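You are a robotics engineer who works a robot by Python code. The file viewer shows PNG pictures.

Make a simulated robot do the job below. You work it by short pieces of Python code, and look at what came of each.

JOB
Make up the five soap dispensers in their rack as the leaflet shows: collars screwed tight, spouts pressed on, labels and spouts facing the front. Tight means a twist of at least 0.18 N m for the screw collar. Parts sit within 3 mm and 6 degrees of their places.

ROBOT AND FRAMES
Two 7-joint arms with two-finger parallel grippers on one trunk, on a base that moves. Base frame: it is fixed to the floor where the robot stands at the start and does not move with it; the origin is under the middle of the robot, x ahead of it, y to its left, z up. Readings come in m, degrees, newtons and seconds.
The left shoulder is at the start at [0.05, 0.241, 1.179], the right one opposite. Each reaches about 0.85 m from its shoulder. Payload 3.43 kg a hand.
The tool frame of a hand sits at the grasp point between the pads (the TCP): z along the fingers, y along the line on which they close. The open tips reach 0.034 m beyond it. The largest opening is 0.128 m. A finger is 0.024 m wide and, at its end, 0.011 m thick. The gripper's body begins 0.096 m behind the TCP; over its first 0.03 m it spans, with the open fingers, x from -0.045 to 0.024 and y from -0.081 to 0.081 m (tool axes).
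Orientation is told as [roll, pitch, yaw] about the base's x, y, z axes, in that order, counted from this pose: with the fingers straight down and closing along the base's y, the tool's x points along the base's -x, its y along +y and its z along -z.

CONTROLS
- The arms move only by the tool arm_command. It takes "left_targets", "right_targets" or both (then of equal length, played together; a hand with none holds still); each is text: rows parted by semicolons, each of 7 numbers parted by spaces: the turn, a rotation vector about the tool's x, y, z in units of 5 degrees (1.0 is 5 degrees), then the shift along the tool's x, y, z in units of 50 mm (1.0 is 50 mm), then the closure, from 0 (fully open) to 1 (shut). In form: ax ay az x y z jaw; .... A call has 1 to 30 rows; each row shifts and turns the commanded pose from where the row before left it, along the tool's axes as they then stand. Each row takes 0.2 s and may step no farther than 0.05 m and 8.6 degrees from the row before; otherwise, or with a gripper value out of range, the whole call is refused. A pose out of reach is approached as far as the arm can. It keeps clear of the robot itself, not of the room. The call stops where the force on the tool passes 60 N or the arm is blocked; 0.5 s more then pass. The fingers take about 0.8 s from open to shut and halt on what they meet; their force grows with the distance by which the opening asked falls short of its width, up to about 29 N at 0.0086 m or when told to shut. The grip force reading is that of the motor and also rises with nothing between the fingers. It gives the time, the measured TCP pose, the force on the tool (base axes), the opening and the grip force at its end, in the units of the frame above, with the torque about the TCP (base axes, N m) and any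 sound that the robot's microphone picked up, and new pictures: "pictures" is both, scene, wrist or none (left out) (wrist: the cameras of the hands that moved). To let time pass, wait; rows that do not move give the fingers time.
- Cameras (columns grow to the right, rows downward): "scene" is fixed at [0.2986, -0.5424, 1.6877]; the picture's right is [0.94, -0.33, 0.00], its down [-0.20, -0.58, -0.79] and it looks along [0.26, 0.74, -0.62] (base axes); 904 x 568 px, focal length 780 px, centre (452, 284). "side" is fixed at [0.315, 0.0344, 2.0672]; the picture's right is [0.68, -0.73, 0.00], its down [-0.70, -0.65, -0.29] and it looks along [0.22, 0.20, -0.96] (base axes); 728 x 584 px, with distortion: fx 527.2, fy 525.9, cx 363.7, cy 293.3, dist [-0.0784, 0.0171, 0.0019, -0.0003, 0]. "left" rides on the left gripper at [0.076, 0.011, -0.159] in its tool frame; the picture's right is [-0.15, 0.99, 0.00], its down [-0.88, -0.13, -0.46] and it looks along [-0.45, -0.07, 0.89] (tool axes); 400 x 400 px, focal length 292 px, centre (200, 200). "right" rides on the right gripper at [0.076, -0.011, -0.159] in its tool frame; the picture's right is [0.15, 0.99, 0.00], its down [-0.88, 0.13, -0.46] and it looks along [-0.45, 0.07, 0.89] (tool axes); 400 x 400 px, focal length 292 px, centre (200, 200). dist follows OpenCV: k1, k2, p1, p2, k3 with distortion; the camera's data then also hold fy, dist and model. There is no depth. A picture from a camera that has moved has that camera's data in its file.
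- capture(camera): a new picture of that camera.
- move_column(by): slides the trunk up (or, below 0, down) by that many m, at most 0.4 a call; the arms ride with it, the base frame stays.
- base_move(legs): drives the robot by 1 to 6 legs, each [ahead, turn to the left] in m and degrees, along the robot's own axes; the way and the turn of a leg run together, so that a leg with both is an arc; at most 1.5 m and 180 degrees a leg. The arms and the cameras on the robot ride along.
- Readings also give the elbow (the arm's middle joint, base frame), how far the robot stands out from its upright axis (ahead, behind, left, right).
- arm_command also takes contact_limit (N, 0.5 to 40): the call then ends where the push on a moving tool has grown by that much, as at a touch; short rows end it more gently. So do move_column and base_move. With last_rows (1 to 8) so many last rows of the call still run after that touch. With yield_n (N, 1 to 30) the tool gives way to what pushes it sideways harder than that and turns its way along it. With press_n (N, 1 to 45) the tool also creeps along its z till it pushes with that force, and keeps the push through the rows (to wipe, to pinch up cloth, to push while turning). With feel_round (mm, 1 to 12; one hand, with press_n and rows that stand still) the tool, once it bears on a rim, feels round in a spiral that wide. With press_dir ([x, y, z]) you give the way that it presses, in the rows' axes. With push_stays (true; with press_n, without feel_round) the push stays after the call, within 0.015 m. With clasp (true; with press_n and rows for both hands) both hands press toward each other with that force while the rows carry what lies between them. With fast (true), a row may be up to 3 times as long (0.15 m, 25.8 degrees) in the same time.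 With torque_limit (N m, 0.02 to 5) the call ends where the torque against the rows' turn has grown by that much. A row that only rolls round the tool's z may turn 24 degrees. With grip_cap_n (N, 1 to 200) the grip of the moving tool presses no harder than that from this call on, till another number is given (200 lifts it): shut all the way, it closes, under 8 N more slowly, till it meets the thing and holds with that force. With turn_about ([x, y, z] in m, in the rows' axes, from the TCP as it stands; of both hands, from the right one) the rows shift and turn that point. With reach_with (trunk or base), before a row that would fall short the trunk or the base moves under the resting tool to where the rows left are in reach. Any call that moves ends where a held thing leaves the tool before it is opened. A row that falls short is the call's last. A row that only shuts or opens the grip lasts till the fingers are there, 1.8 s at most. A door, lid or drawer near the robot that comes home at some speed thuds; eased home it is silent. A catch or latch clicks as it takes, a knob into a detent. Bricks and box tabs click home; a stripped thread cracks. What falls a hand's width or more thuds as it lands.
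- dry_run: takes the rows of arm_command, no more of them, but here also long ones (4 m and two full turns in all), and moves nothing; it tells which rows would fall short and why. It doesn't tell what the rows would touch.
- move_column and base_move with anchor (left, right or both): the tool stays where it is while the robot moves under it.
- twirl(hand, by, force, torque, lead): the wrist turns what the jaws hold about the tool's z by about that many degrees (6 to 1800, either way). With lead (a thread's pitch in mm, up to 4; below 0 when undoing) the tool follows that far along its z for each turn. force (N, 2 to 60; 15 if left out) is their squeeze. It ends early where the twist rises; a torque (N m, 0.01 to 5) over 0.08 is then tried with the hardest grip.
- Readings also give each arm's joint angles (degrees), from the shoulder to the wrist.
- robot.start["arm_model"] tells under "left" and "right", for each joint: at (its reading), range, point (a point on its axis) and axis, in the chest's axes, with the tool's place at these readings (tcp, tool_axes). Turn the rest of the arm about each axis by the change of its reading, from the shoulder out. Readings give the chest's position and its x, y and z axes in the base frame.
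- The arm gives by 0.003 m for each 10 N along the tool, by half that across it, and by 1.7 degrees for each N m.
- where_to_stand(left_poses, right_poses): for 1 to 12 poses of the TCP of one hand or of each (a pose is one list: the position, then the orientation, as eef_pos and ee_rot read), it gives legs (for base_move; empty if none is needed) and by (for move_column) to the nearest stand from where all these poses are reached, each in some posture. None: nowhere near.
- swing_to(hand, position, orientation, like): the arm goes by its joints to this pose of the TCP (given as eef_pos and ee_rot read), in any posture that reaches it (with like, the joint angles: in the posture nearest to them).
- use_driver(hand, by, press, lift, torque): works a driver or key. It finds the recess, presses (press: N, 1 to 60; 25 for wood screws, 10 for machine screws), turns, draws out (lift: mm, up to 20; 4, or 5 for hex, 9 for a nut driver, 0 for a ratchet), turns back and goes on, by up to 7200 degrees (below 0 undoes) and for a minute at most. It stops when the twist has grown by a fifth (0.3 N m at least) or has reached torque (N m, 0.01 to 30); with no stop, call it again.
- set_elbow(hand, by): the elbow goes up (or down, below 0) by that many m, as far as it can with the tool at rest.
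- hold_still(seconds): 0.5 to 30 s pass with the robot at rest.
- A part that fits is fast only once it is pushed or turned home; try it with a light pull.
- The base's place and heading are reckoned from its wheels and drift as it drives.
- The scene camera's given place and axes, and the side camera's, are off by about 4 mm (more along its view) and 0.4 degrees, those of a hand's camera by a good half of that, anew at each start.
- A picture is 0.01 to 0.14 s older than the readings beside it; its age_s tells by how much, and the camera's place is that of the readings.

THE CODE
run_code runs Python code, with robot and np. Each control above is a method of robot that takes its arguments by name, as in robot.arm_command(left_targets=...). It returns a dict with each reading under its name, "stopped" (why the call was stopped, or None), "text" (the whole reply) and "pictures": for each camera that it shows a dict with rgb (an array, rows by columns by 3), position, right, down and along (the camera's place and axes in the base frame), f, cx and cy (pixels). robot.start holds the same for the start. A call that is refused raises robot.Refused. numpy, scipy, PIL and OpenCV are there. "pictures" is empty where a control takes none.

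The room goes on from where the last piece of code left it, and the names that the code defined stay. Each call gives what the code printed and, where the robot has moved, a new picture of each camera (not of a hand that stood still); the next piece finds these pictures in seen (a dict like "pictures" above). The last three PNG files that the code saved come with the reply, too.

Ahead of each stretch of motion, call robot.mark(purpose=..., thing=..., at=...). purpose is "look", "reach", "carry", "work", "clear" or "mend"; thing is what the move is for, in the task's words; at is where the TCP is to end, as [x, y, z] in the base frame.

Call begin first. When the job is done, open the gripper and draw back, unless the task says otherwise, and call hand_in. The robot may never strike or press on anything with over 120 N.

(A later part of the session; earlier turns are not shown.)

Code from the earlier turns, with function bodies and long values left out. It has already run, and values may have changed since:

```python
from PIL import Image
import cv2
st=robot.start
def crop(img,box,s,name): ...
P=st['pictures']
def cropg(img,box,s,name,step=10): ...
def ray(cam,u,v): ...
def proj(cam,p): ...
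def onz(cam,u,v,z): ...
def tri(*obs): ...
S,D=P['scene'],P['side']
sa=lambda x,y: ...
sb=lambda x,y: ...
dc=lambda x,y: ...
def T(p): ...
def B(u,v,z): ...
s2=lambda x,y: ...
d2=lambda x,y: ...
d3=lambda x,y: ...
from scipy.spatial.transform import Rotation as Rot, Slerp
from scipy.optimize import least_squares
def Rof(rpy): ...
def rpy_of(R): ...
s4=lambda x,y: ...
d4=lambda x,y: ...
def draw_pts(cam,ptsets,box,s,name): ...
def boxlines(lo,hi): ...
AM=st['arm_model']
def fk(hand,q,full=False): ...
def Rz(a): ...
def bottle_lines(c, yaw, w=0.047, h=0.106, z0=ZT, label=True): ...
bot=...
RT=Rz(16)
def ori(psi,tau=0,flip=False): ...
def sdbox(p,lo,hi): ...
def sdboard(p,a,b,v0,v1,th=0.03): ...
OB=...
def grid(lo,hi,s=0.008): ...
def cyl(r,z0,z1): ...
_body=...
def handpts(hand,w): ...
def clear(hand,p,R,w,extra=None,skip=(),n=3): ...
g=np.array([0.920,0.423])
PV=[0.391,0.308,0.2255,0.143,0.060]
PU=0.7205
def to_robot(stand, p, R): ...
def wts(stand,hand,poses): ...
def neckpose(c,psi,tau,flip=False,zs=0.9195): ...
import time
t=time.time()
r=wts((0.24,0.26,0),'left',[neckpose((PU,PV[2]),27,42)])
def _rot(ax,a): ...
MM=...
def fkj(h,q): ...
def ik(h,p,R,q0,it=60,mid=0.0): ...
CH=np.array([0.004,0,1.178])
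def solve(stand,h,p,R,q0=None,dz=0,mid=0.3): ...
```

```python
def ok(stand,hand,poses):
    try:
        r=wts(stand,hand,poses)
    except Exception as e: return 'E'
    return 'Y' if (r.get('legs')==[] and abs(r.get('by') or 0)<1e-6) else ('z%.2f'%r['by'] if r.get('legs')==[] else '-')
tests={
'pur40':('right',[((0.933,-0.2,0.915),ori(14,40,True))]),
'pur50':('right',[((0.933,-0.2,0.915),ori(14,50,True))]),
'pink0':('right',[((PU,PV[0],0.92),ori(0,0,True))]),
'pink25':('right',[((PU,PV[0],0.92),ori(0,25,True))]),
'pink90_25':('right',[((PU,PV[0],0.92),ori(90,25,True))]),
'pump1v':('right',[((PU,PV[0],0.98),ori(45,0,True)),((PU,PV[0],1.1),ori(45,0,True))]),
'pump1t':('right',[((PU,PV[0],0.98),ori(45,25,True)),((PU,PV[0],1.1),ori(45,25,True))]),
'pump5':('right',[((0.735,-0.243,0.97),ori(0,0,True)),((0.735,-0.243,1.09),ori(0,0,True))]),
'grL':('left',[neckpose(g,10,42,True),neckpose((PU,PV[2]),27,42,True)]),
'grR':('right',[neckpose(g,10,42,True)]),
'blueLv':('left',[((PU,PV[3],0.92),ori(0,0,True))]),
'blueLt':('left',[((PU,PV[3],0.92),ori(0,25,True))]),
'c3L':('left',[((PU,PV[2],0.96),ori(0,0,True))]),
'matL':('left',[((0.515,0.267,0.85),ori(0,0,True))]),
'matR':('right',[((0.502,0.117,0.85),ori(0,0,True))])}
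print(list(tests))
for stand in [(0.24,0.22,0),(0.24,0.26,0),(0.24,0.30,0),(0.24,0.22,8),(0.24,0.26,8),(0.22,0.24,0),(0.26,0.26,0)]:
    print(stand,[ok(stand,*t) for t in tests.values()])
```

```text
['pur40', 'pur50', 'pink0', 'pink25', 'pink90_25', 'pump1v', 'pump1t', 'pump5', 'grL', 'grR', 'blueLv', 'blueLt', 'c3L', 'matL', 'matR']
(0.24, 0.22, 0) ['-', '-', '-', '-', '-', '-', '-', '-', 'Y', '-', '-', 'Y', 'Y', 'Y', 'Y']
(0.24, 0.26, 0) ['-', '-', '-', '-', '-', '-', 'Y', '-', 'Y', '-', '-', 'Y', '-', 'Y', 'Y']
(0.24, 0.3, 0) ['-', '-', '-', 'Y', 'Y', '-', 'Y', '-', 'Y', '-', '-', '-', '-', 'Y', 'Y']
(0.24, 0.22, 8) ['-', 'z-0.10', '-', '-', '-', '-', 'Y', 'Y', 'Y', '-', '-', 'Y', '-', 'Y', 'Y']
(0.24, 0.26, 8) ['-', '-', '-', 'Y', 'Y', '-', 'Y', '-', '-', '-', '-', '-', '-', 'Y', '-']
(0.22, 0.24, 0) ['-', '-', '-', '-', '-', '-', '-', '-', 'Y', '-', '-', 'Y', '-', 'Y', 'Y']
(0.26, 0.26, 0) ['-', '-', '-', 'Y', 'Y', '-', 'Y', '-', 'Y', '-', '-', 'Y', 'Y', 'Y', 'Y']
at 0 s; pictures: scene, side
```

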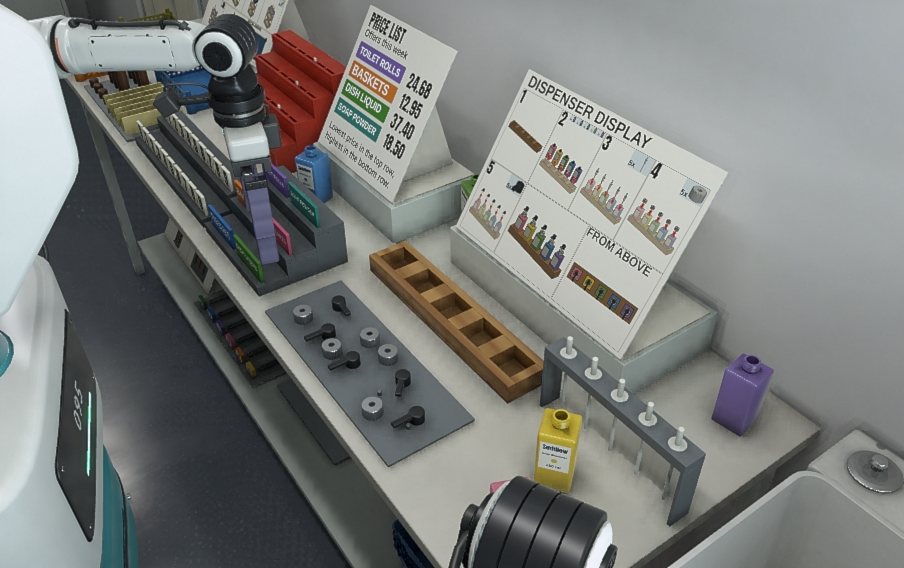

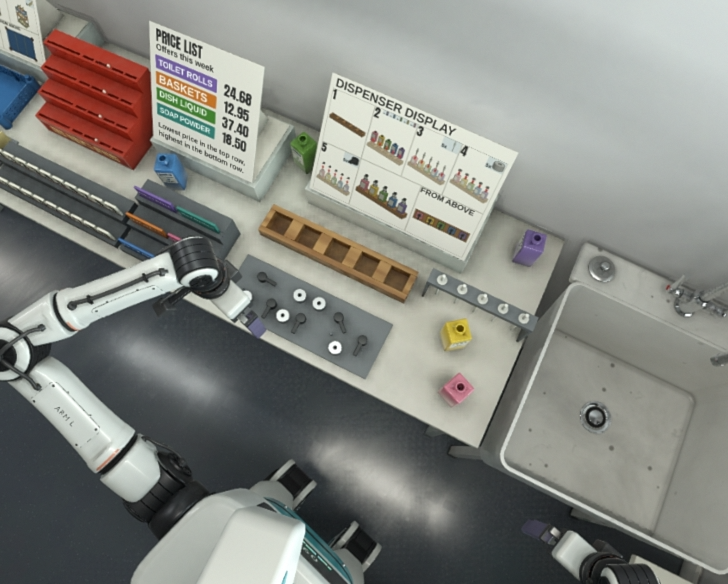

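```python
def step_row(p0,R0_,p1,R1,jaw):
    rv=Rot.from_matrix(R0_.T@R1).as_rotvec(degrees=True)/5
    t=R0_.T@(np.array(p1)-p0)/0.05
    return ' '.join('%.5f'%x for x in (*rv,*t))+' %.4f'%jaw
def rows_of(p0,R0_,way):
    out=[]
    for p,R,j in way:
        out.append(step_row(p0,R0_,p,R,j));p0,R0_=np.array(p),R
    return '; '.join(out)
pR=np.array(st['right_eef_pos']);RR_=Rof(st['right_ee_rot'])
def dry(stand,poses):
    way=[]
    for p,R in poses:
        pp,RR=to_robot(stand,p,R);way.append((pp+[-0.0035,0,0],RR,0))
    return robot.dry_run(right_targets=rows_of(pR,RR_,way))['text']
stand=(0.25,0.24,3)
pre=[((0.65,-0.1,1.08),ori(-80,0))]
print(dry(stand,pre+[((0.7,-0.1,1.08),ori(14,0,True)),((0.933,-0.2,0.915),ori(14,40,True)),((0.9,-0.2,1.1),ori(14,40,True)),((PU,PV[4],1.05),ori(90,40,True)),((PU,PV[4],0.92),ori(90,40,True))]))
print(dry(stand,pre+[((0.7,-0.1,1.08),ori(14,0,True)),((PU,PV[0],1.0),ori(0,25,True)),((PU,PV[0],0.92),ori(0,25,True))]))
print(dry(stand,pre+[((0.7,-0.1,1.08),ori(14,0,True)),((PU,PV[0],1.0),ori(0,0,True)),((PU,PV[0],0.92),ori(0,0,True))]))
print(dry(stand,pre+[((0.7,-0.1,1.08),ori(14,0,True)),((0.735,-0.243,0.97),ori(0,0,True)),((0.735,-0.243,1.1),ori(0,0,True)),((PU,PV[0],1.1),ori(0,0,True)),((PU,PV[0],0.97),ori(0,0,True))]))
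```

```text
every row is in reach
every row is in reach
every row is in reach
right hand would fall short: row 5 (row 5: the arm would meet the robot's body; short by 0.005 m and 0.0 degrees; another posture of the arm reaches the last pose; with reach_with the robot looks for a place from which the rows are in reach)
at 0 s; pictures: scene, side
```

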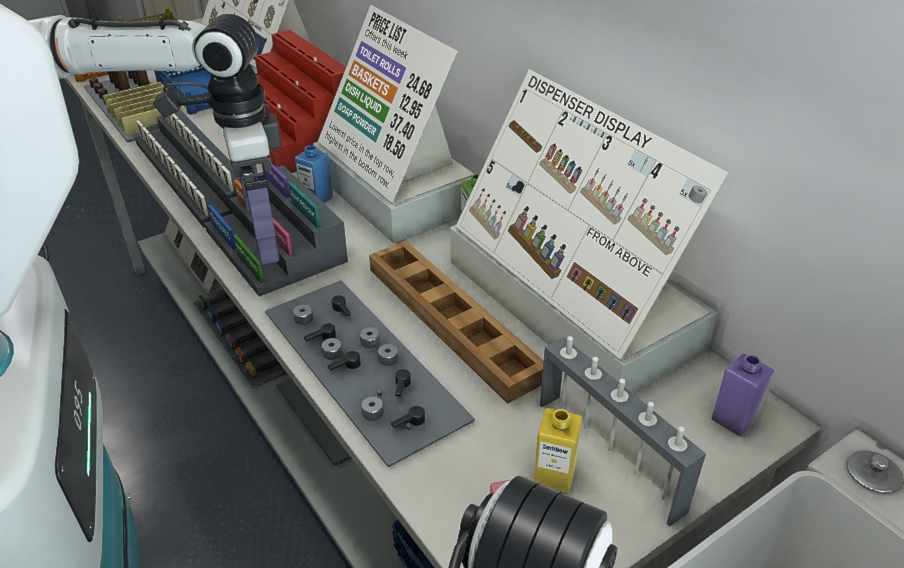

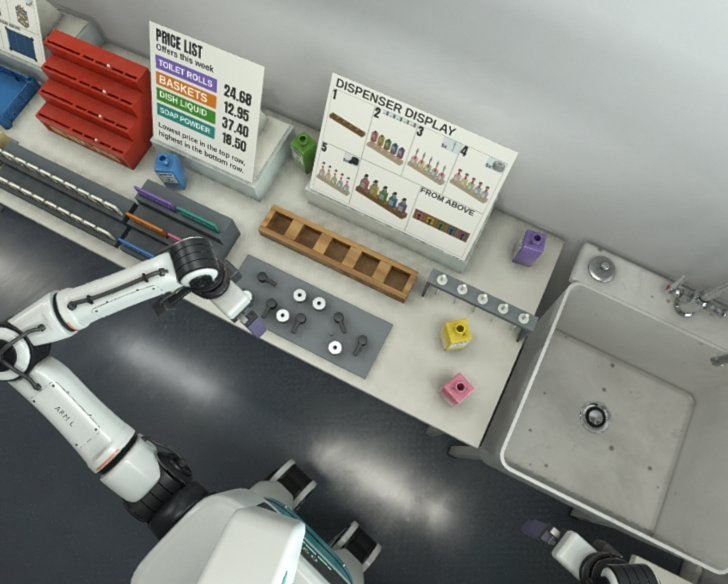

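```python
def sim_legs(legs,x=-0.0035,y=0.0,h=0.0):
    for a,t in legs:
        n=50
        for i in range(n):
            hh=np.radians(h+t*(i+0.5)/n);x+=a/n*np.cos(hh);y+=a/n*np.sin(hh)
        h+=t
    return np.array([x,y,h])
tg=B(0.248,0.25,0)
f=lambda z:sim_legs([[0,z[0]],[z[1],0],[0.2,19-z[0]]])[:2]-tg[:2]
z=least_squares(f,[75,0.2]).x
legs=[[0,float(z[0])],[float(z[1]),0],[0.2,float(19-z[0])]];print(legs,sim_legs(legs))
P0=P
robot.mark(purpose='reach',thing='rack and bottles',at=[float(x) for x in B(0.68,-0.07,1.096)])
r=robot.base_move(legs=legs);print(r['text'])
```

```text
[[0, 75.64874640810987], [0.17294374026586556, 0], [0.2, -56.64874640810987]] [ 0.1695  0.3087 19.    ]
clock: 11.3
left_eef_pos: [0.325, 0.7989, 1.1031]
left_ee_rot: [0.0, 0.0, 22.0]
left_wrist_force: [0.7, -0.5, 0.1]
left_ft_torque: [0.01, 0.0, -0.02]
left_grip_width: 0.1281
left_gripper_force: 0.0
left_joint angles: [0.0, 115.7, 14.0, 112.2, 119.0, -92.2, 26.0]
left_elbow: [0.0259, 0.804, 1.3159]
right_eef_pos: [0.6695, 0.1367, 1.0969]
right_ee_rot: [0.0, 0.0, 21.8]
right_wrist_force: [-0.5, 0.4, -0.4]
right_ft_torque: [0.01, -0.01, -0.01]
right_grip_width: 0.1281
right_gripper_force: 0.0
right_joint angles: [102.0, 63.7, -76.5, 103.0, -78.7, 112.2, -137.8]
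right_elbow: [0.5316, -0.1037, 1.2186]
trunk travel left (down, up): [-0.35, 0.051]
robot x, y, heading: [0.1568, 0.2961, 22.0]
stands out: [0.467, 0.28, 0.59, 0.576]
chest position: [0.1554, 0.2967, 1.1793]
chest axes: [[0.928, 0.3726, 0.0], [-0.3726, 0.928, 0.0], [0.0, 0.0, 1.0]]
stops so far: 1
stopped in leg 3: the robot was blocked (the scanner: something stands in the base's way); the commanded pose is now the measured one
at 11 s; pictures: scene, right, left, side
```

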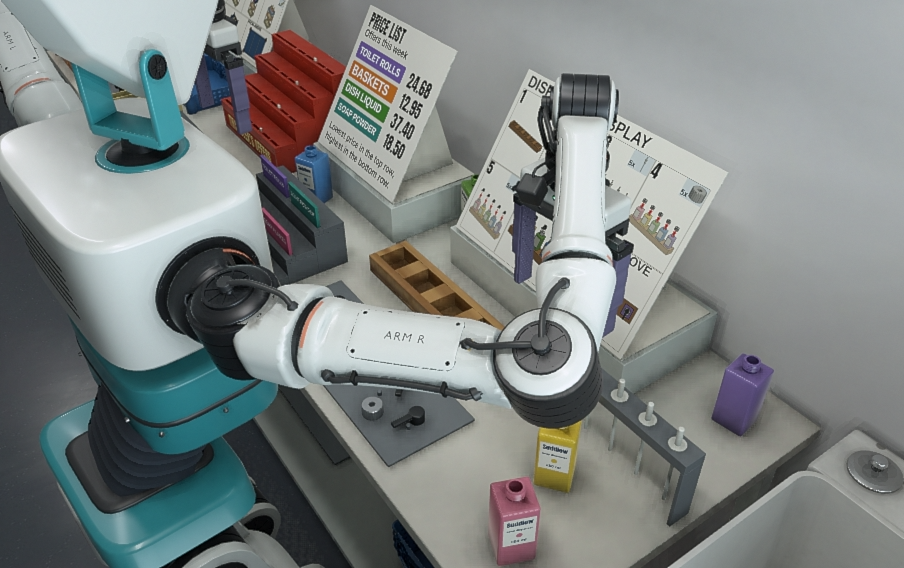

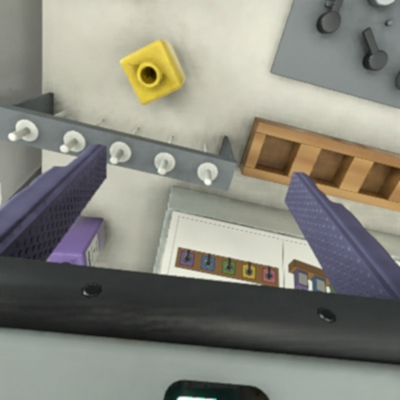

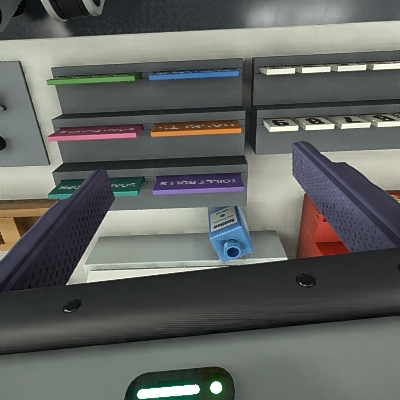

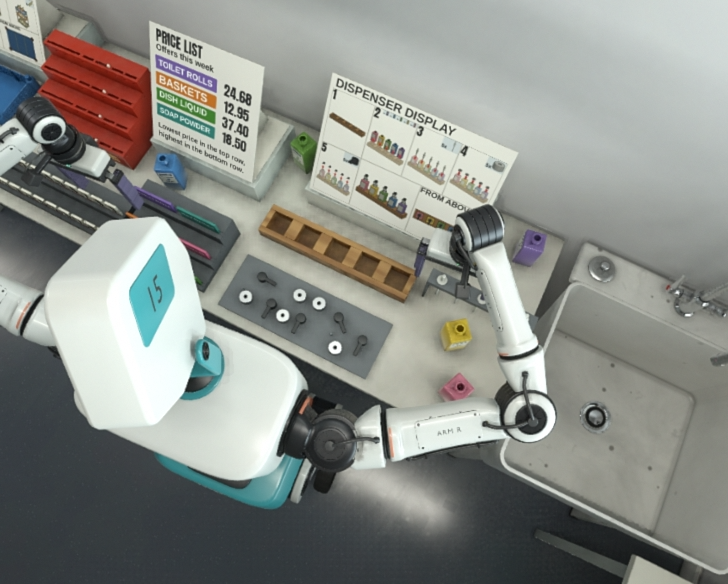

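```python
ST=r
STAND=(*T([0.1568,0.2961,0])[:2],6.0);print(STAND)
P1=seen
print({k:{a:b for a,b in v.items() if a!='rgb'} for k,v in seen.items()})
crop(P1['right']['rgb'],(0,20,260,200),5,'a.png')
crop(P1['right']['rgb'],(220,0,400,210),6,'b.png')
crop(P1['scene']['rgb'],(470,400,600,568),7,'c.png')
```

```text
(np.float64(0.23234205498054186), np.float64(0.24140965077523072), 6.0)
{'scene': {'position': array([ 0.2986, -0.5424,  1.6877]), 'right': array([ 0.9436, -0.331 ,  0.    ]), 'down': array([-0.2043, -0.5823, -0.7869]), 'along': array([ 0.2605,  0.7425, -0.6171]), 'f': 780.3, 'cx': 452.0, 'cy': 284.0, 'age_s': 0.07}, 'right': {'position': array([0.6016, 0.0978, 1.2562]), 'right': array([-0.5055,  0.8628,  0.0005]), 'down': array([0.7681, 0.4497, 0.4557]), 'along': array([ 0.3931,  0.2308, -0.8901]), 'f': 292.5, 'cx': 200.0, 'cy': 200.0, 'age_s': 0.028}, 'left': {'position': array([0.2506, 0.7811, 1.2605]), 'right': array([-0.234 ,  0.9723,  0.0007]), 'down': array([0.8657, 0.208 , 0.4552]), 'along': array([ 0.4423,  0.1071, -0.8904]), 'f': 292.5, 'cx': 200.0, 'cy': 200.0, 'age_s': 0.036}, 'side': {'position': array([0.315 , 0.0344, 2.0672]), 'right': array([ 0.6787, -0.7345,  0.    ]), 'down': array([-0.7018, -0.6485, -0.2949]), 'along': array([ 0.2166,  0.2001, -0.9555]), 'f': 527.2, 'cx': 363.7, 'cy': 293.3, 'fy': 525.9, 'dist': array([-0.0784,  0.0171,  0.0019, -0.0003,  0.    ]), 'model': 'radial', 'age_s': 0.101}}
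at 11 s; pictures: a.png, b.png, c.png
```

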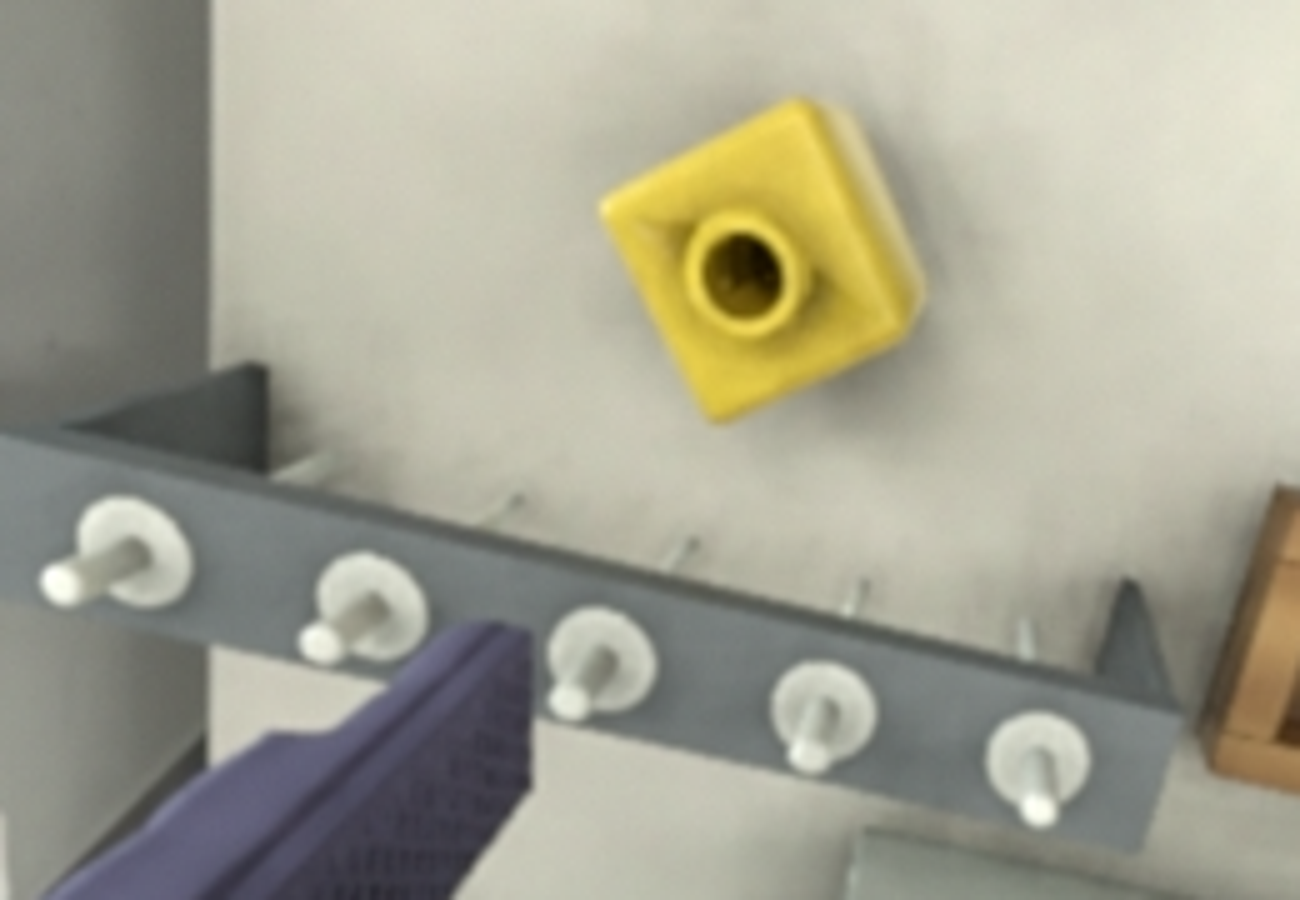

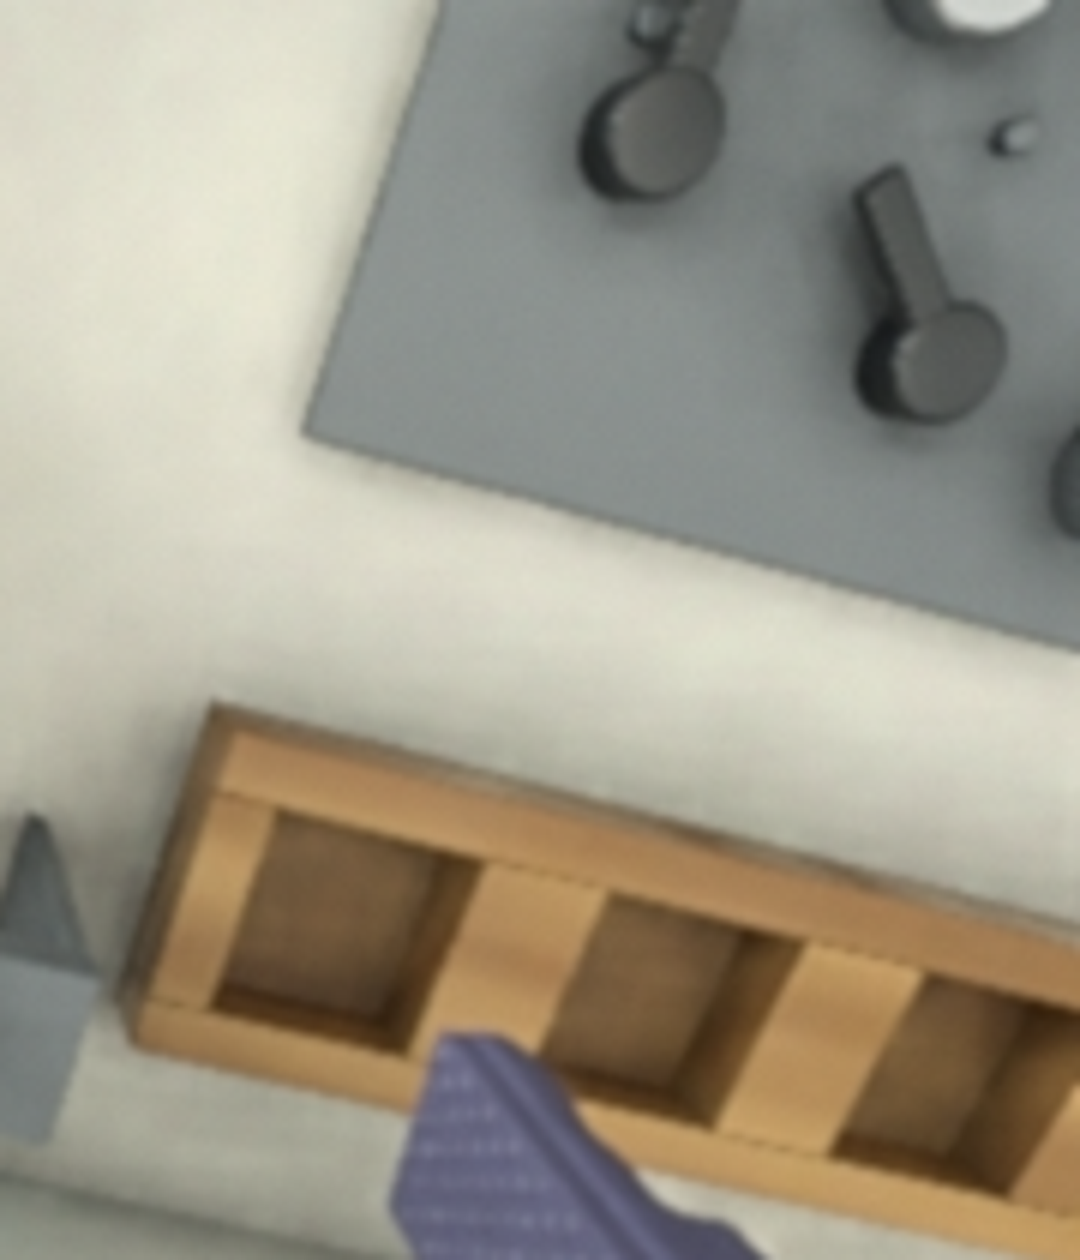

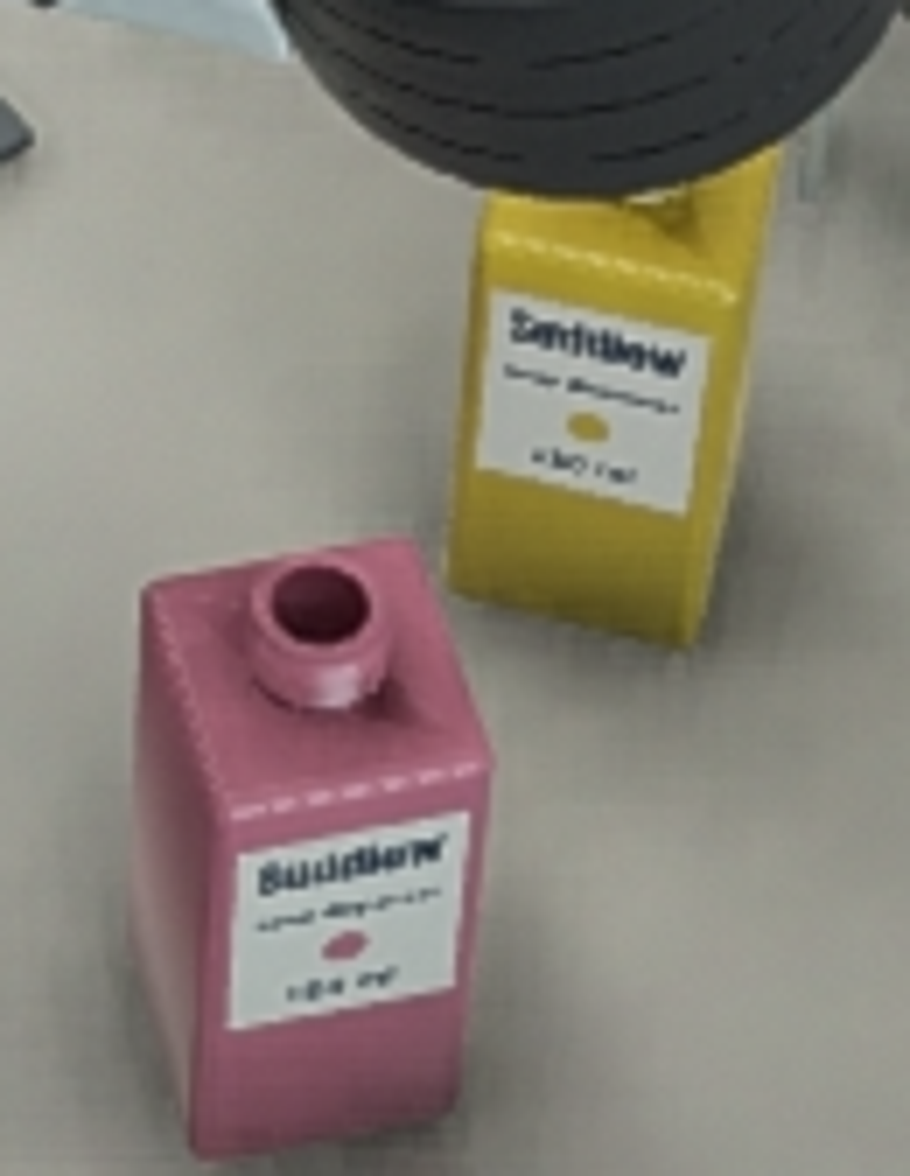

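```python
src=r'''
from scipy.ndimage import map_coordinates, gaussian_filter
PAR={};PRI={}
def par(n,v,s):
    PAR[n]=float(v);PRI[n]=(float(v),float(s))
def seg(a,b,sp=0.002,m=0.002):
    a=np.array(a,float);b=np.array(b,float);L=np.linalg.norm(b-a);n=sp if isinstance(sp,int) else max(2,int(L/sp))
    t=np.linspace(m/L,1-m/L,n)[:,None];return a+(b-a)*t,np.tile((b-a)/L,(n,1))
def circ(r,z,n=20,c=(0,0)):
    a=np.linspace(0,2*np.pi,n,endpoint=False)
    return np.stack([c[0]+r*np.cos(a),c[1]+r*np.sin(a),0*a+z],1),np.stack([-np.sin(a),np.cos(a),0*a],1)
def rect(x0,x1,y0,y1,z,nx,ny,m=0.003):
    return [seg((x0,y0,z),(x1,y0,z),nx,m),seg((x1,y0,z),(x1,y1,z),ny,m),seg((x1,y1,z),(x0,y1,z),nx,m),seg((x0,y1,z),(x0,y0,z),ny,m)]
def rz(a):
    c,s=np.cos(a),np.sin(a);return np.array([[c,-s,0],[s,c,0],[0,0,1.]])
def rv(v):
    a=np.linalg.norm(v)
    return np.eye(3) if a<1e-12 else _rot(np.array(v)/a,a)
OBJ={}
# shape(V,eye)-> list of (pts,tan,pol) in the object's frame; pol: +1 brighter on the left of the tangent seen from above, -1 darker, 0 any
def sh_rack(V,eye):
    z=0;E=[]
    for i in range(5):
        c=(2-i)*V['pitch'];h=V['pk']/2
        E+=[(*e,-1) for e in rect(-h,h,c-h,c+h,z,8,8,0.005)]
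    r=rect(-V['rW']/2,V['rW']/2,-V['rL']/2,V['rL']/2,z,10,40,0.005)
    return E+[(*e,0) for e in r]
def oc_rack(V): return [((-V['rW']/2+.001,-V['rL']/2+.001,-0.033),(V['rW']/2-.001,V['rL']/2-.001,-0.002))]
def sh_mat(V,eye): return [(*e,-1) for e in rect(-V['mW']/2,V['mW']/2,-V['mL']/2,V['mL']/2,0,20,40,0.005)]
def sh_collar(V,eye): return [(*circ(V['cR'],0,24),1),(*circ(V['cr'],0,12),-1)]
def oc_collar(V): return [((-.013,-.013,-.02),(.013,.013,-.002))]
def sh_pump(V,eye): return [(*circ(V['dR'],0,24),1),(*circ(V['sR'],V['sH'],10),1)]
def oc_pump(V): return [((-.0045,-.0045,0),(.0045,.0045,V['sH']-0.006))]
def sh_stand(V,eye): return [(*e,0) for e in rect(-V['tW']/2,V['tW']/2,-V['tL']/2,V['tL']/2,0,6,30,0.005)]
def oc_stand(V): return [((-V['tW']/2+.001,-V['tL']/2+.001,-0.012),(V['tW']/2-.001,V['tL']/2-.001,-0.002))]
def sh_bottle(V,eye):
    # origin: centre of the neck's top; +x = label side. Silhouette edges only.
    h=V['bW']/2;zt=-V['nH'];zb=-V['bH'];rr=0.003;E=[(*circ(V['nr'],0,20),-1)]
    N=[np.array(n,float) for n in((1,0,0),(0,1,0),(-1,0,0),(0,-1,0))]
    vis=[(eye-n*h)@n>0 for n in N];up=np.array([0,0,1.])
    for i,n in enumerate(N):
        t=np.cross(up,n);n2=N[(i+1)%4]
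        def sil(c,tt,out):
            d=np.cross(tt,eye-c);d/=np.linalg.norm(d);return c+rr*d*np.sign(d@out)
        c=sil(n*(h-rr)+up*(zt-rr),t,n+up);E.append((*seg(c-t*h,c+t*h,8,0.006),0 if (not vis[i] and eye[2]>zt) else None))
        c=sil(n*(h-rr)+up*(zb+rr),t,n-up);E.append((*seg(c-t*h,c+t*h,8,0.006),0 if vis[i] else None))
        c=sil((n+n2)*(h-rr)+up*(zt+zb)/2,up,n+n2);E.append((*seg(c-up*(zt-zb)/2,c+up*(zt-zb)/2,12,0.008),0 if vis[i]!=vis[(i+1)%4] else None))
    lw=V['lW']/2;x=h+0.0002;a,b=-V['lT'],-V['lB'];k=0 if (eye[0]-h)>0.15*np.linalg.norm(eye) else None
    E+=[(*seg(p,q,6,0.004),k) for p,q in(((x,-lw,a),(x,lw,a)),((x,-lw,b),(x,lw,b)),((x,-lw,a),(x,-lw,b)),((x,lw,a),(x,lw,b)))]
    return E
def oc_bottle(V):
    h=V['bW']/2-0.002;return [((-h,-h,-V['bH']+0.002),(h,h,-V['nH']-0.002)),((-.011,-.011,-V['nH']),(.011,.011,-0.004))]
SH={'rack':(sh_rack,oc_rack,['pitch','pk','rW','rL']),'mat':(sh_mat,lambda V:[],['mW','mL']),'collar':(sh_collar,oc_collar,['cR','cr']),
'pump':(sh_pump,oc_pump,['dR','sR','sH']),'stand':(sh_stand,oc_stand,['tW','tL']),'bottle':(sh_bottle,oc_bottle,['bW','nH','bH','nr','lW','lT','lB'])}
def add(name,shape,u,v,z,yaw=0,su=0.01,sy=5,tilt=0,parent=None):
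    # z: number (own parameter) or a list of (sign,parameter name); parent: hand name (pose then in an upright frame riding with the tool)
    par(name+'.u',u,su);par(name+'.v',v,su);par(name+'.a',np.radians(yaw),np.radians(max(sy,1e-4)))
    if not isinstance(z,list): par(name+'.z',z,su);z=[name+'.z']
    ps=[name+'.u',name+'.v',name+'.a']+z
    if tilt: par(name+'.rx',0,np.radians(tilt));par(name+'.ry',0,np.radians(tilt));ps+=[name+'.rx',name+'.ry']
    OBJ[name]=dict(shape=shape,z=z,tilt=tilt,parent=parent,ps=ps+SH[shape][2])
def opose(name,V=None,im=None):
    V=V or PAR;o=OBJ[name]
    p=np.array([V[name+'.u'],V[name+'.v'],sum(V[k] for k in o['z'])]);R=rz(V[name+'.a'])
    if o['tilt']:R=rv([V[name+'.rx'],V[name+'.ry'],0])@R
    if o['parent'] and im is not None:
        h,p0,R0_=o['parent'];p1,R1=im['tool'][h];M=R1@R0_.T;p=p1+M@(p-p0);R=M@R
    return p,R
IMS=[]
def six(n,st_,sr):
    for k in 'xyz':par(n+'.t'+k,0,st_);par(n+'.r'+k,0,np.radians(sr))
    return [n+'.t'+k for k in 'xyz']+[n+'.r'+k for k in 'xyz']
def toolpose(rd,h):
    return RT.T@np.array(rd[h+'_eef_pos']),RT.T@Rof(rd[h+'_ee_rot'])
def addim(camname,pic,rd,objs,pre=False,w=1.0,tag=''):
    i=len(IMS);C=RT.T@np.stack([pic['right'],pic['down'],pic['along']],1);U,_,Vt=np.linalg.svd(C)
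    im=dict(i=i,cam=camname,pic=pic,p=RT.T@np.array(pic['position']),C=U@Vt,objs=list(objs),pre=pre,w=w,tag=tag,on=True,
      tool={h:toolpose(rd,h) for h in('left','right')},open={h:rd[h+'_grip_width'] for h in('left','right')},
      elbow={h:RT.T@np.array(rd[h+'_elbow']) for h in('left','right')},chest=RT.T@np.array(rd['chest position']),chax=RT.T@np.array(rd['chest axes']).T)
    im['ps']=[camname+'.t'+k for k in 'xyz']+[camname+'.r'+k for k in 'xyz']
    if camname in('left','right'):
        im['ps']+=six('im%d'%i,0.0002,0.04)
        if pre: im['ps']+=['pre.u','pre.v','pre.a']
    else: im['ps']+=['pre.u','pre.v','pre.a']
    im['f']=gaussian_filter(pic['rgb'].astype(np.float32),(0.5,0.5,0))
    IMS.append(im);return im
def campose(im,V=None):
    V=V or PAR;x=np.array([V[k] for k in im['ps']]);d=x[:6].copy()
    if im['cam'] in('left','right'): d+=x[6:12]
    p=im['p']+im['C']@d[:3];C=im['C']@rv(d[3:])
    if im['pre'] or im['cam'] in('scene','side'):
        M=rz(x[-1]);c=np.array([0.23,0.24,0]);p=M@(p-c)+c+[x[-3],x[-2],0];C=M@C
    return p,C
def camd(im,V=None):
    p,C=campose(im,V);c={k:v for k,v in im['pic'].items()};c.update(position=p,right=C[:,0],down=C[:,1],along=C[:,2]);return c
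def hit(eye,X,p,R,lo,hi):
    o=R.T@(eye-p);d=(X-eye)@R;d=np.where(np.abs(d)<1e-12,1e-12,d)
    a=(np.array(lo)-o)/d;b=(np.array(hi)-o)/d;t0=np.minimum(a,b).max(1);t1=np.maximum(a,b).min(1)
    return (t0<t1)&(t1>0)&(t0<1)
def caps(eye,X,a,b,r):
    d=X-eye;m=np.zeros(len(X),bool)
    for t in np.linspace(0,1,14):
        c=a+(b-a)*t;s=np.clip(d@(c-eye)/(d*d).sum(1),0,1);m|=np.linalg.norm(eye+d*s[:,None]-c,axis=1)<r
    return m
def occluded(im,eye,X):
    m=np.zeros(len(X),bool)
    for n in im['objs']:
        p,R=opose(n,None,im)
        for lo,hi in SH[OBJ[n]['shape']][1](PAR): m|=hit(eye,X,p,R,lo,hi)
    for h in('left','right'):
        p,R=im['tool'][h];w=im['open'][h]/2;e=0.002 if h==im['cam'] else 0.006
        for s in(1,-1):
            for z0,z1,th in((0,0.034,0.011),(-0.1,0,0.017)):
                y=sorted((s*(w-e),s*(w+th+e)));m|=hit(eye,X,p,R,(-0.012-e,y[0],z0),(0.012+e,y[1],z1+e))
        m|=hit(eye,X,p,R,(-0.046,-0.066,-0.14),(0.025+e/2,0.066,-0.096+e/2))
        if h!=im['cam']:
            wr=p-0.236*R[:,2];m|=caps(eye,X,p-0.15*R[:,2],wr,0.058)|caps(eye,X,wr,im['elbow'][h],0.06)|hit(eye,X,p,R,(0,-0.045,-0.195),(0.112,0.045,-0.145))
            sh=im['chest']+im['chax']@[0.05,0.241*(1 if h=='left' else -1),0];m|=caps(eye,X,sh,im['elbow'][h],0.07)
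    if im['cam'] in('scene','side'):
        m|=hit(eye,X,im['chest'],im['chax'],(-0.15,-0.18,-0.4),(0.17,0.18,0.1))|hit(eye,X,im['chest'],im['chax'],(-0.1,-0.14,0.1),(0.17,0.14,0.42))
    # leaflet board
    d=np.array([0.48,0,0.877]);Rb=np.stack([d,[0,1,0],np.cross(d,[0,1,0])],1)
    m|=hit(eye,X,np.array([0.822,0,0.896]),Rb,(-0.01,-0.078,-0.005),(0.306,0.362,0.005))
    m|=hit(eye,X,np.zeros(3),np.eye(3),(0.47,0.475,0.8),(0.664,0.735,0.905))|hit(eye,X,np.zeros(3),np.eye(3),(0.61,0.475,0.8),(0.635,0.735,0.947))|hit(eye,X,np.zeros(3),np.eye(3),(0.812,-0.08,0.8),(1.01,0.366,0.896))
    return m
def edges(n,im,eye,V):
    p,R=opose(n,V,im);E=SH[OBJ[n]['shape']][0](V,R.T@(eye-p))
    X=np.vstack([e[0] for e in E])@R.T+p;Tn=np.vstack([e[1] for e in E])@R.T
    pol=np.concatenate([np.full(len(e[0]),np.nan if e[2] is None else e[2]) for e in E]);return X,Tn,pol
def match(im,rng,only=None):
    cam=camd(im);eye=cam['position'];H,W=im['f'].shape[:2];M=im.setdefault('m',{})
    for n in im['objs']:
        if only and n not in only:continue
        M.pop(n,None)
        X,Tn,pol=edges(n,im,eye,PAR);dz=(X-eye)@cam['along'];k=~np.isnan(pol)&(dz>0.03)&(dz>0.55*np.linalg.norm(X-eye,axis=1))
        if not k.any():continue
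        q=np.atleast_2d(proj(cam,X));t=np.atleast_2d(proj(cam,X+1e-4*Tn))-q;tl=np.linalg.norm(t,axis=1);t/=tl[:,None]+1e-12
        N=np.stack([t[:,1],-t[:,0]],1)
        k&=(q[:,0]>rng+2)&(q[:,0]<W-rng-2)&(q[:,1]>rng+2)&(q[:,1]<H-rng-2)&(tl*dz/cam['f']>0.2e-4)
        if not k.any():continue
        k&=~occluded(im,eye,X)
        idx=np.where(k)[0]
        if len(idx)<3:continue
        s=np.arange(-rng-0.75,rng+0.76,0.25);g=0
        for o in(-0.7,0,0.7):
            pp=q[idx,None]+N[idx,None]*s[None,:,None]+t[idx,None]*o-0.5
            g=g+np.stack([map_coordinates(im['f'][...,c],[pp[...,1],pp[...,0]],order=1) for c in range(3)],-1)/3
        dg=(g[:,4:]-g[:,:-4]);s2_=s[2:-2];mag=np.linalg.norm(dg,axis=2)/1.73
        sg=dg.mean(2)*pol[idx,None];mag=np.where((pol[idx,None]!=0)&(sg<0),0,mag)
        sc=mag*np.exp(-0.5*(s2_/(1.2*rng))**2);j=sc.argmax(1);a=np.arange(len(j))
        good=(j>0)&(j<len(s2_)-1)&(mag[a,j]>5)
        off=np.zeros(len(j))
        for b in np.where(good)[0]:
            jj=j[b]
            while 0<jj<len(s2_)-1 and max(mag[b,jj-1],mag[b,jj+1])>mag[b,jj]: jj+=1 if mag[b,jj+1]>mag[b,jj-1] else -1
            lo=max(jj-4,0);hi=min(jj+5,len(s2_));ww=np.maximum(mag[b,lo:hi]-0.6*mag[b,jj],0);off[b]=(ww*s2_[lo:hi]).sum()/(ww.sum()+1e-9)
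        if good.sum()<3:continue
        idx=idx[good];M[n]=dict(idx=idx,N=N[idx],t=q[idx]+N[idx]*off[good,None],w=np.minimum(mag[a,j][good]/15,1)*min(1,np.sqrt(60/len(idx))))
def system(ims,free,c):
    ix={k:i for i,k in enumerate(free)};n=len(free);A=np.zeros((n,n));b=np.zeros(n)
    for im in ims:
        cam=camd(im);eye=cam['position'];cams={}
        for k in im['ps']:
            if k in ix: V=dict(PAR);V[k]+=1e-5;cams[k]=camd(im,V)
        for o,m in im.get('m',{}).items():
            if o not in im['objs']:continue
            ks=[k for k in OBJ[o]['ps'] if k in ix]
            if not ks and not cams:continue
            X=edges(o,im,eye,PAR)[0][m['idx']];f=lambda cm,Y:((np.atleast_2d(proj(cm,Y))-m['t'])*m['N']).sum(1)
            r=f(cam,X);m['r']=r;J=[(f(cm,X)-r)/1e-5 for cm in cams.values()]
            for k in ks:
                V=dict(PAR);V[k]+=1e-5;J.append((f(cam,edges(o,im,eye,V)[0][m['idx']])-r)/1e-5)
            J=np.array(J);ii=[ix[k] for k in list(cams)+ks];w=(m['w']*im['w']/0.7)**2/(1+(r/c)**2)
            A[np.ix_(ii,ii)]+=(J*w)@J.T;b[ii]+=(J*w)@r
    for k,i in ix.items():
        mu,s=PRI[k];A[i,i]+=1/s**2;b[i]+=(PAR[k]-mu)/s**2
    return A,b
COV={}
def fit(ims=None,rngs=(3,2,1.5),only=None,its=2,rematch=None):
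    ims=[im for im in (ims or IMS) if im['on']]
    if only: free=sorted({k for o in only for k in OBJ[o]['ps'] if k.startswith(o+'.')})
    else: free=sorted({k for im in ims for k in im['ps']}|{k for im in ims for o in im['objs'] for k in OBJ[o]['ps']})
    for rng in rngs:
        for im in (ims if rematch is None else rematch): match(im,rng,only)
        for it in range(its):
            A,b=system(ims,free,max(0.35,rng/4));d=np.linalg.solve(A,-b)
            for k,x in zip(free,d):PAR[k]+=x
    COV.update(zip(free,np.sqrt(np.diag(np.linalg.inv(A)))))
def fitcam(im,rngs=(6,4,2)):
    free=im['ps'][:6]
    for rng in rngs:
        match(im,rng)
        for it in range(3):
            A,b=system([im],free,max(0.5,rng/3));d=np.linalg.solve(A,-b)
            for k,x in zip(free,d):PAR[k]+=x
def show(im,name,box=None,s=3,objs=None,extra=(),dots=True):
    cam=camd(im);H,W=im['f'].shape[:2];x0,y0,x1,y1=box or(0,0,W,H)
    o=np.ascontiguousarray(cv2.resize(im['pic']['rgb'][y0:y1,x0:x1],None,fx=s,fy=s,interpolation=cv2.INTER_CUBIC))
    def dot(q,col):
        for x,y in (np.atleast_2d(q)-[x0,y0])*s-0.5:
            if 0<=x<o.shape[1] and 0<=y<o.shape[0]:cv2.circle(o,(int(x*16),int(y*16)),22,col,-1,cv2.LINE_AA,4)
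    for n in objs or im['objs']:
        X,Tn,pol=edges(n,im,cam['position'],PAR);k=~np.isnan(pol)&((X-cam['position'])@cam['along']>0.03)&~occluded(im,cam['position'],X)
        if k.any():dot(proj(cam,X[k]),(255,0,0))
    for X in extra: dot(proj(cam,X),(0,255,255))
    Image.fromarray(o).save(name)
def rep(names):
    for n in names:
        p,R=opose(n);print('%-9s'%n,p,'yaw %.1f'%np.degrees(PAR[n+'.a']),'sd mm',[round(1e3*COV.get(n+k,0),2) for k in('.u','.v','.z')],('tilt %.1f %.1f'%tuple(np.degrees([PAR[n+'.rx'],PAR[n+'.ry']]))) if OBJ[n]['tilt'] else '')
def repcam():
    for c in('scene','side','left','right'):print(c,np.array([PAR[c+'.t'+k]*1e3 for k in'xyz']).round(2),np.degrees([PAR[c+'.r'+k] for k in'xyz']).round(3),'sd',np.array([COV.get(c+'.t'+k,0)*1e3 for k in'xyz']).round(2))
    print('drift',PAR['pre.u'],PAR['pre.v'],np.degrees(PAR['pre.a']))
def repres(ims=None):
    for im in ims or IMS:
        r=[m['r'] for m in im.get('m',{}).values() if 'r' in m]
        if r:r=np.concatenate(r);print(im['i'],im['cam'],im['tag'],len(r),'med|r| %.2f'%np.median(np.abs(r)),np.array([PAR[k] for k in im['ps'][6:9]]).round(4) if im['cam'] in('left','right') else '')
'''
open('vis.py','w').write(src);exec(src)
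for c in('scene','side'):six(c,0.004,0.4)
for c in('left','right'):six(c,0.002,0.25)
par('pre.u',0,0.01);par('pre.v',0,0.01);par('pre.a',0,0.02)
for k,v,s in[('pitch',0.0828,.002),('pk',0.0497,.002),('rW',0.077,.003),('rL',0.409,.004),('mW',0.149,.003),('mL',0.409,.004),('cR',0.0155,.002),('cr',0.0048,.001),
 ('dR',0.012,.001),('sR',0.004,.0007),('sH',0.028,.003),('tW',0.033,.003),('tL',0.262,.004),('bW',0.047,.002),('nH',0.016,.003),('bH',0.122,.003),('nr',0.008,.001),('lW',0.038,.002),('lT',0.031,.003),('lB',0.081,.004),
 ('zt',0.812,.004),('zc',0.835,.004),('zp',0.933,.004),('zb',0.9335,.004)]:par(k,v,s)
add('rack','rack',0.7215,0.2257,0.8445);add('mat','mat',0.5445,0.224,0.815);add('stand','stand',0.735,-0.142,0.930)
c1=T(onz(D,246,297,0.835));print(c1)
for i,c in enumerate([(c1[0]+0.002,c1[1]+0.001),(0.5791,0.2546),(0.5814,0.2025),(0.5153,0.2669),(0.502,0.1171)]):add('c%d'%(i+1),'collar',*c,['zc'],sy=0)
for i in range(5):add('p%d'%(i+1),'pump',0.735,-0.0415-i*0.0503,['zp'],sy=0)
for n,(c,y) in bot.items():add(n,'bottle',*c,['zb'],y)
LIVE=list(OBJ)
addim('scene',P0['scene'],st,LIVE,tag='start');addim('side',P0['side'],st,LIVE,tag='start')
addim('scene',P1['scene'],ST,LIVE,tag='drive');addim('side',P1['side'],ST,LIVE,tag='drive')
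t=time.time();fit(rngs=(3,3,2,1.5));print(time.time()-t);rep(LIVE);repcam();repres()
print({k:round(v,4) for k,v in PAR.items() if '.' not in k})
addim('left',P0['left'],st,LIVE,pre=True,tag='start');addim('right',P1['right'],ST,LIVE,tag='drive');addim('left',P1['left'],ST,LIVE,tag='drive')
show(IMS[0],'a.png',(250,220,800,540),2.5);show(IMS[4],'b.png',(0,50,400,300));show(IMS[5],'c.png',(0,0,400,300))
```

```text
[0.5138 0.3706 0.835 ]
8.147591590881348
rack      [0.7202 0.2244 0.8481] yaw -0.0 sd mm [np.float64(2.53), np.float64(2.42), np.float64(2.08)] 
mat       [0.5449 0.2252 0.8153] yaw -0.1 sd mm [np.float64(2.53), np.float64(2.52), np.float64(2.13)] 
stand     [ 0.735  -0.1411  0.9325] yaw -0.1 sd mm [np.float64(2.84), np.float64(2.48), np.float64(2.03)] 
c1        [0.5155 0.3708 0.8365] yaw 0.0 sd mm [np.float64(3.08), np.float64(2.7), 0.0] 
c2        [0.5785 0.2542 0.8365] yaw 0.0 sd mm [np.float64(2.6), np.float64(2.44), 0.0] 
c3        [0.5816 0.2023 0.8365] yaw 0.0 sd mm [np.float64(2.46), np.float64(2.4), 0.0] 
c4        [0.5151 0.2664 0.8365] yaw 0.0 sd mm [np.float64(2.65), np.float64(2.58), 0.0] 
c5        [0.5024 0.1168 0.8365] yaw 0.0 sd mm [np.float64(2.36), np.float64(2.54), 0.0] 
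p1        [ 0.7349 -0.0412  0.9344] yaw 0.0 sd mm [np.float64(2.49), np.float64(2.41), 0.0] 
p2        [ 0.735  -0.0912  0.9344] yaw 0.0 sd mm [np.float64(2.64), np.float64(2.43), 0.0] 
p3        [ 0.7348 -0.1414  0.9344] yaw 0.0 sd mm [np.float64(2.82), np.float64(2.45), 0.0] 
p4        [ 0.7348 -0.1916  0.9344] yaw 0.0 sd mm [np.float64(3.03), np.float64(2.49), 0.0] 
p5        [ 0.7346 -0.2417  0.9344] yaw 0.0 sd mm [np.float64(3.27), np.float64(2.53), 0.0] 
pink      [ 0.5323 -0.1761  0.934 ] yaw 247.8 sd mm [np.float64(2.98), np.float64(2.53), 0.0] 
yellow    [ 0.6493 -0.1235  0.934 ] yaw 217.6 sd mm [np.float64(2.74), np.float64(2.36), 0.0] 
green     [0.9191 0.4222 0.934 ] yaw 163.5 sd mm [np.float64(3.46), np.float64(3.17), 0.0] 
blue      [0.7151 0.7082 0.934 ] yaw 201.5 sd mm [np.float64(4.96), np.float64(3.13), 0.0] 
purple    [ 0.9321 -0.1994  0.934 ] yaw 98.5 sd mm [np.float64(3.15), np.float64(3.13), 0.0] 
scene [2.87 3.21 2.52] [ 0.023 -0.203  0.263] sd [3.14 2.36 2.93]
side [-2.61  0.99  0.17] [-0.074  0.243  0.201] sd [3.09 3.17 2.7 ]
left [0. 0. 0.] [0. 0. 0.] sd [0. 0. 0.]
right [0. 0. 0.] [0. 0. 0.] sd [0. 0. 0.]
drift 0.0023142844538269866 0.0017108510653123107 0.2649792940081619
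0 scene start 958 med|r| 0.10 
1 side start 1135 med|r| 0.12 
2 scene drive 478 med|r| 0.12 
3 side drive 773 med|r| 0.12 
{'pitch': np.float64(0.0822), 'pk': np.float64(0.0514), 'rW': np.float64(0.0798), 'rL': np.float64(0.4103), 'mW': np.float64(0.1516), 'mL': np.float64(0.4134), 'cR': np.float64(0.0154), 'cr': np.float64(0.0042), 'dR': np.float64(0.0116), 'sR': np.float64(0.0037), 'sH': np.float64(0.0269), 'tW': np.float64(0.036), 'tL': np.float64(0.261), 'bW': np.float64(0.049), 'nH': np.float64(0.0162), 'bH': np.float64(0.1213), 'nr': np.float64(0.0077), 'lW': np.float64(0.0407), 'lT': np.float64(0.0341), 'lB': np.float64(0.0796), 'zt': 0.812, 'zc': np.float64(0.8365), 'zp': np.float64(0.9344), 'zb': np.float64(0.934)}
at 11 s; pictures: a.png, b.png, c.png
```

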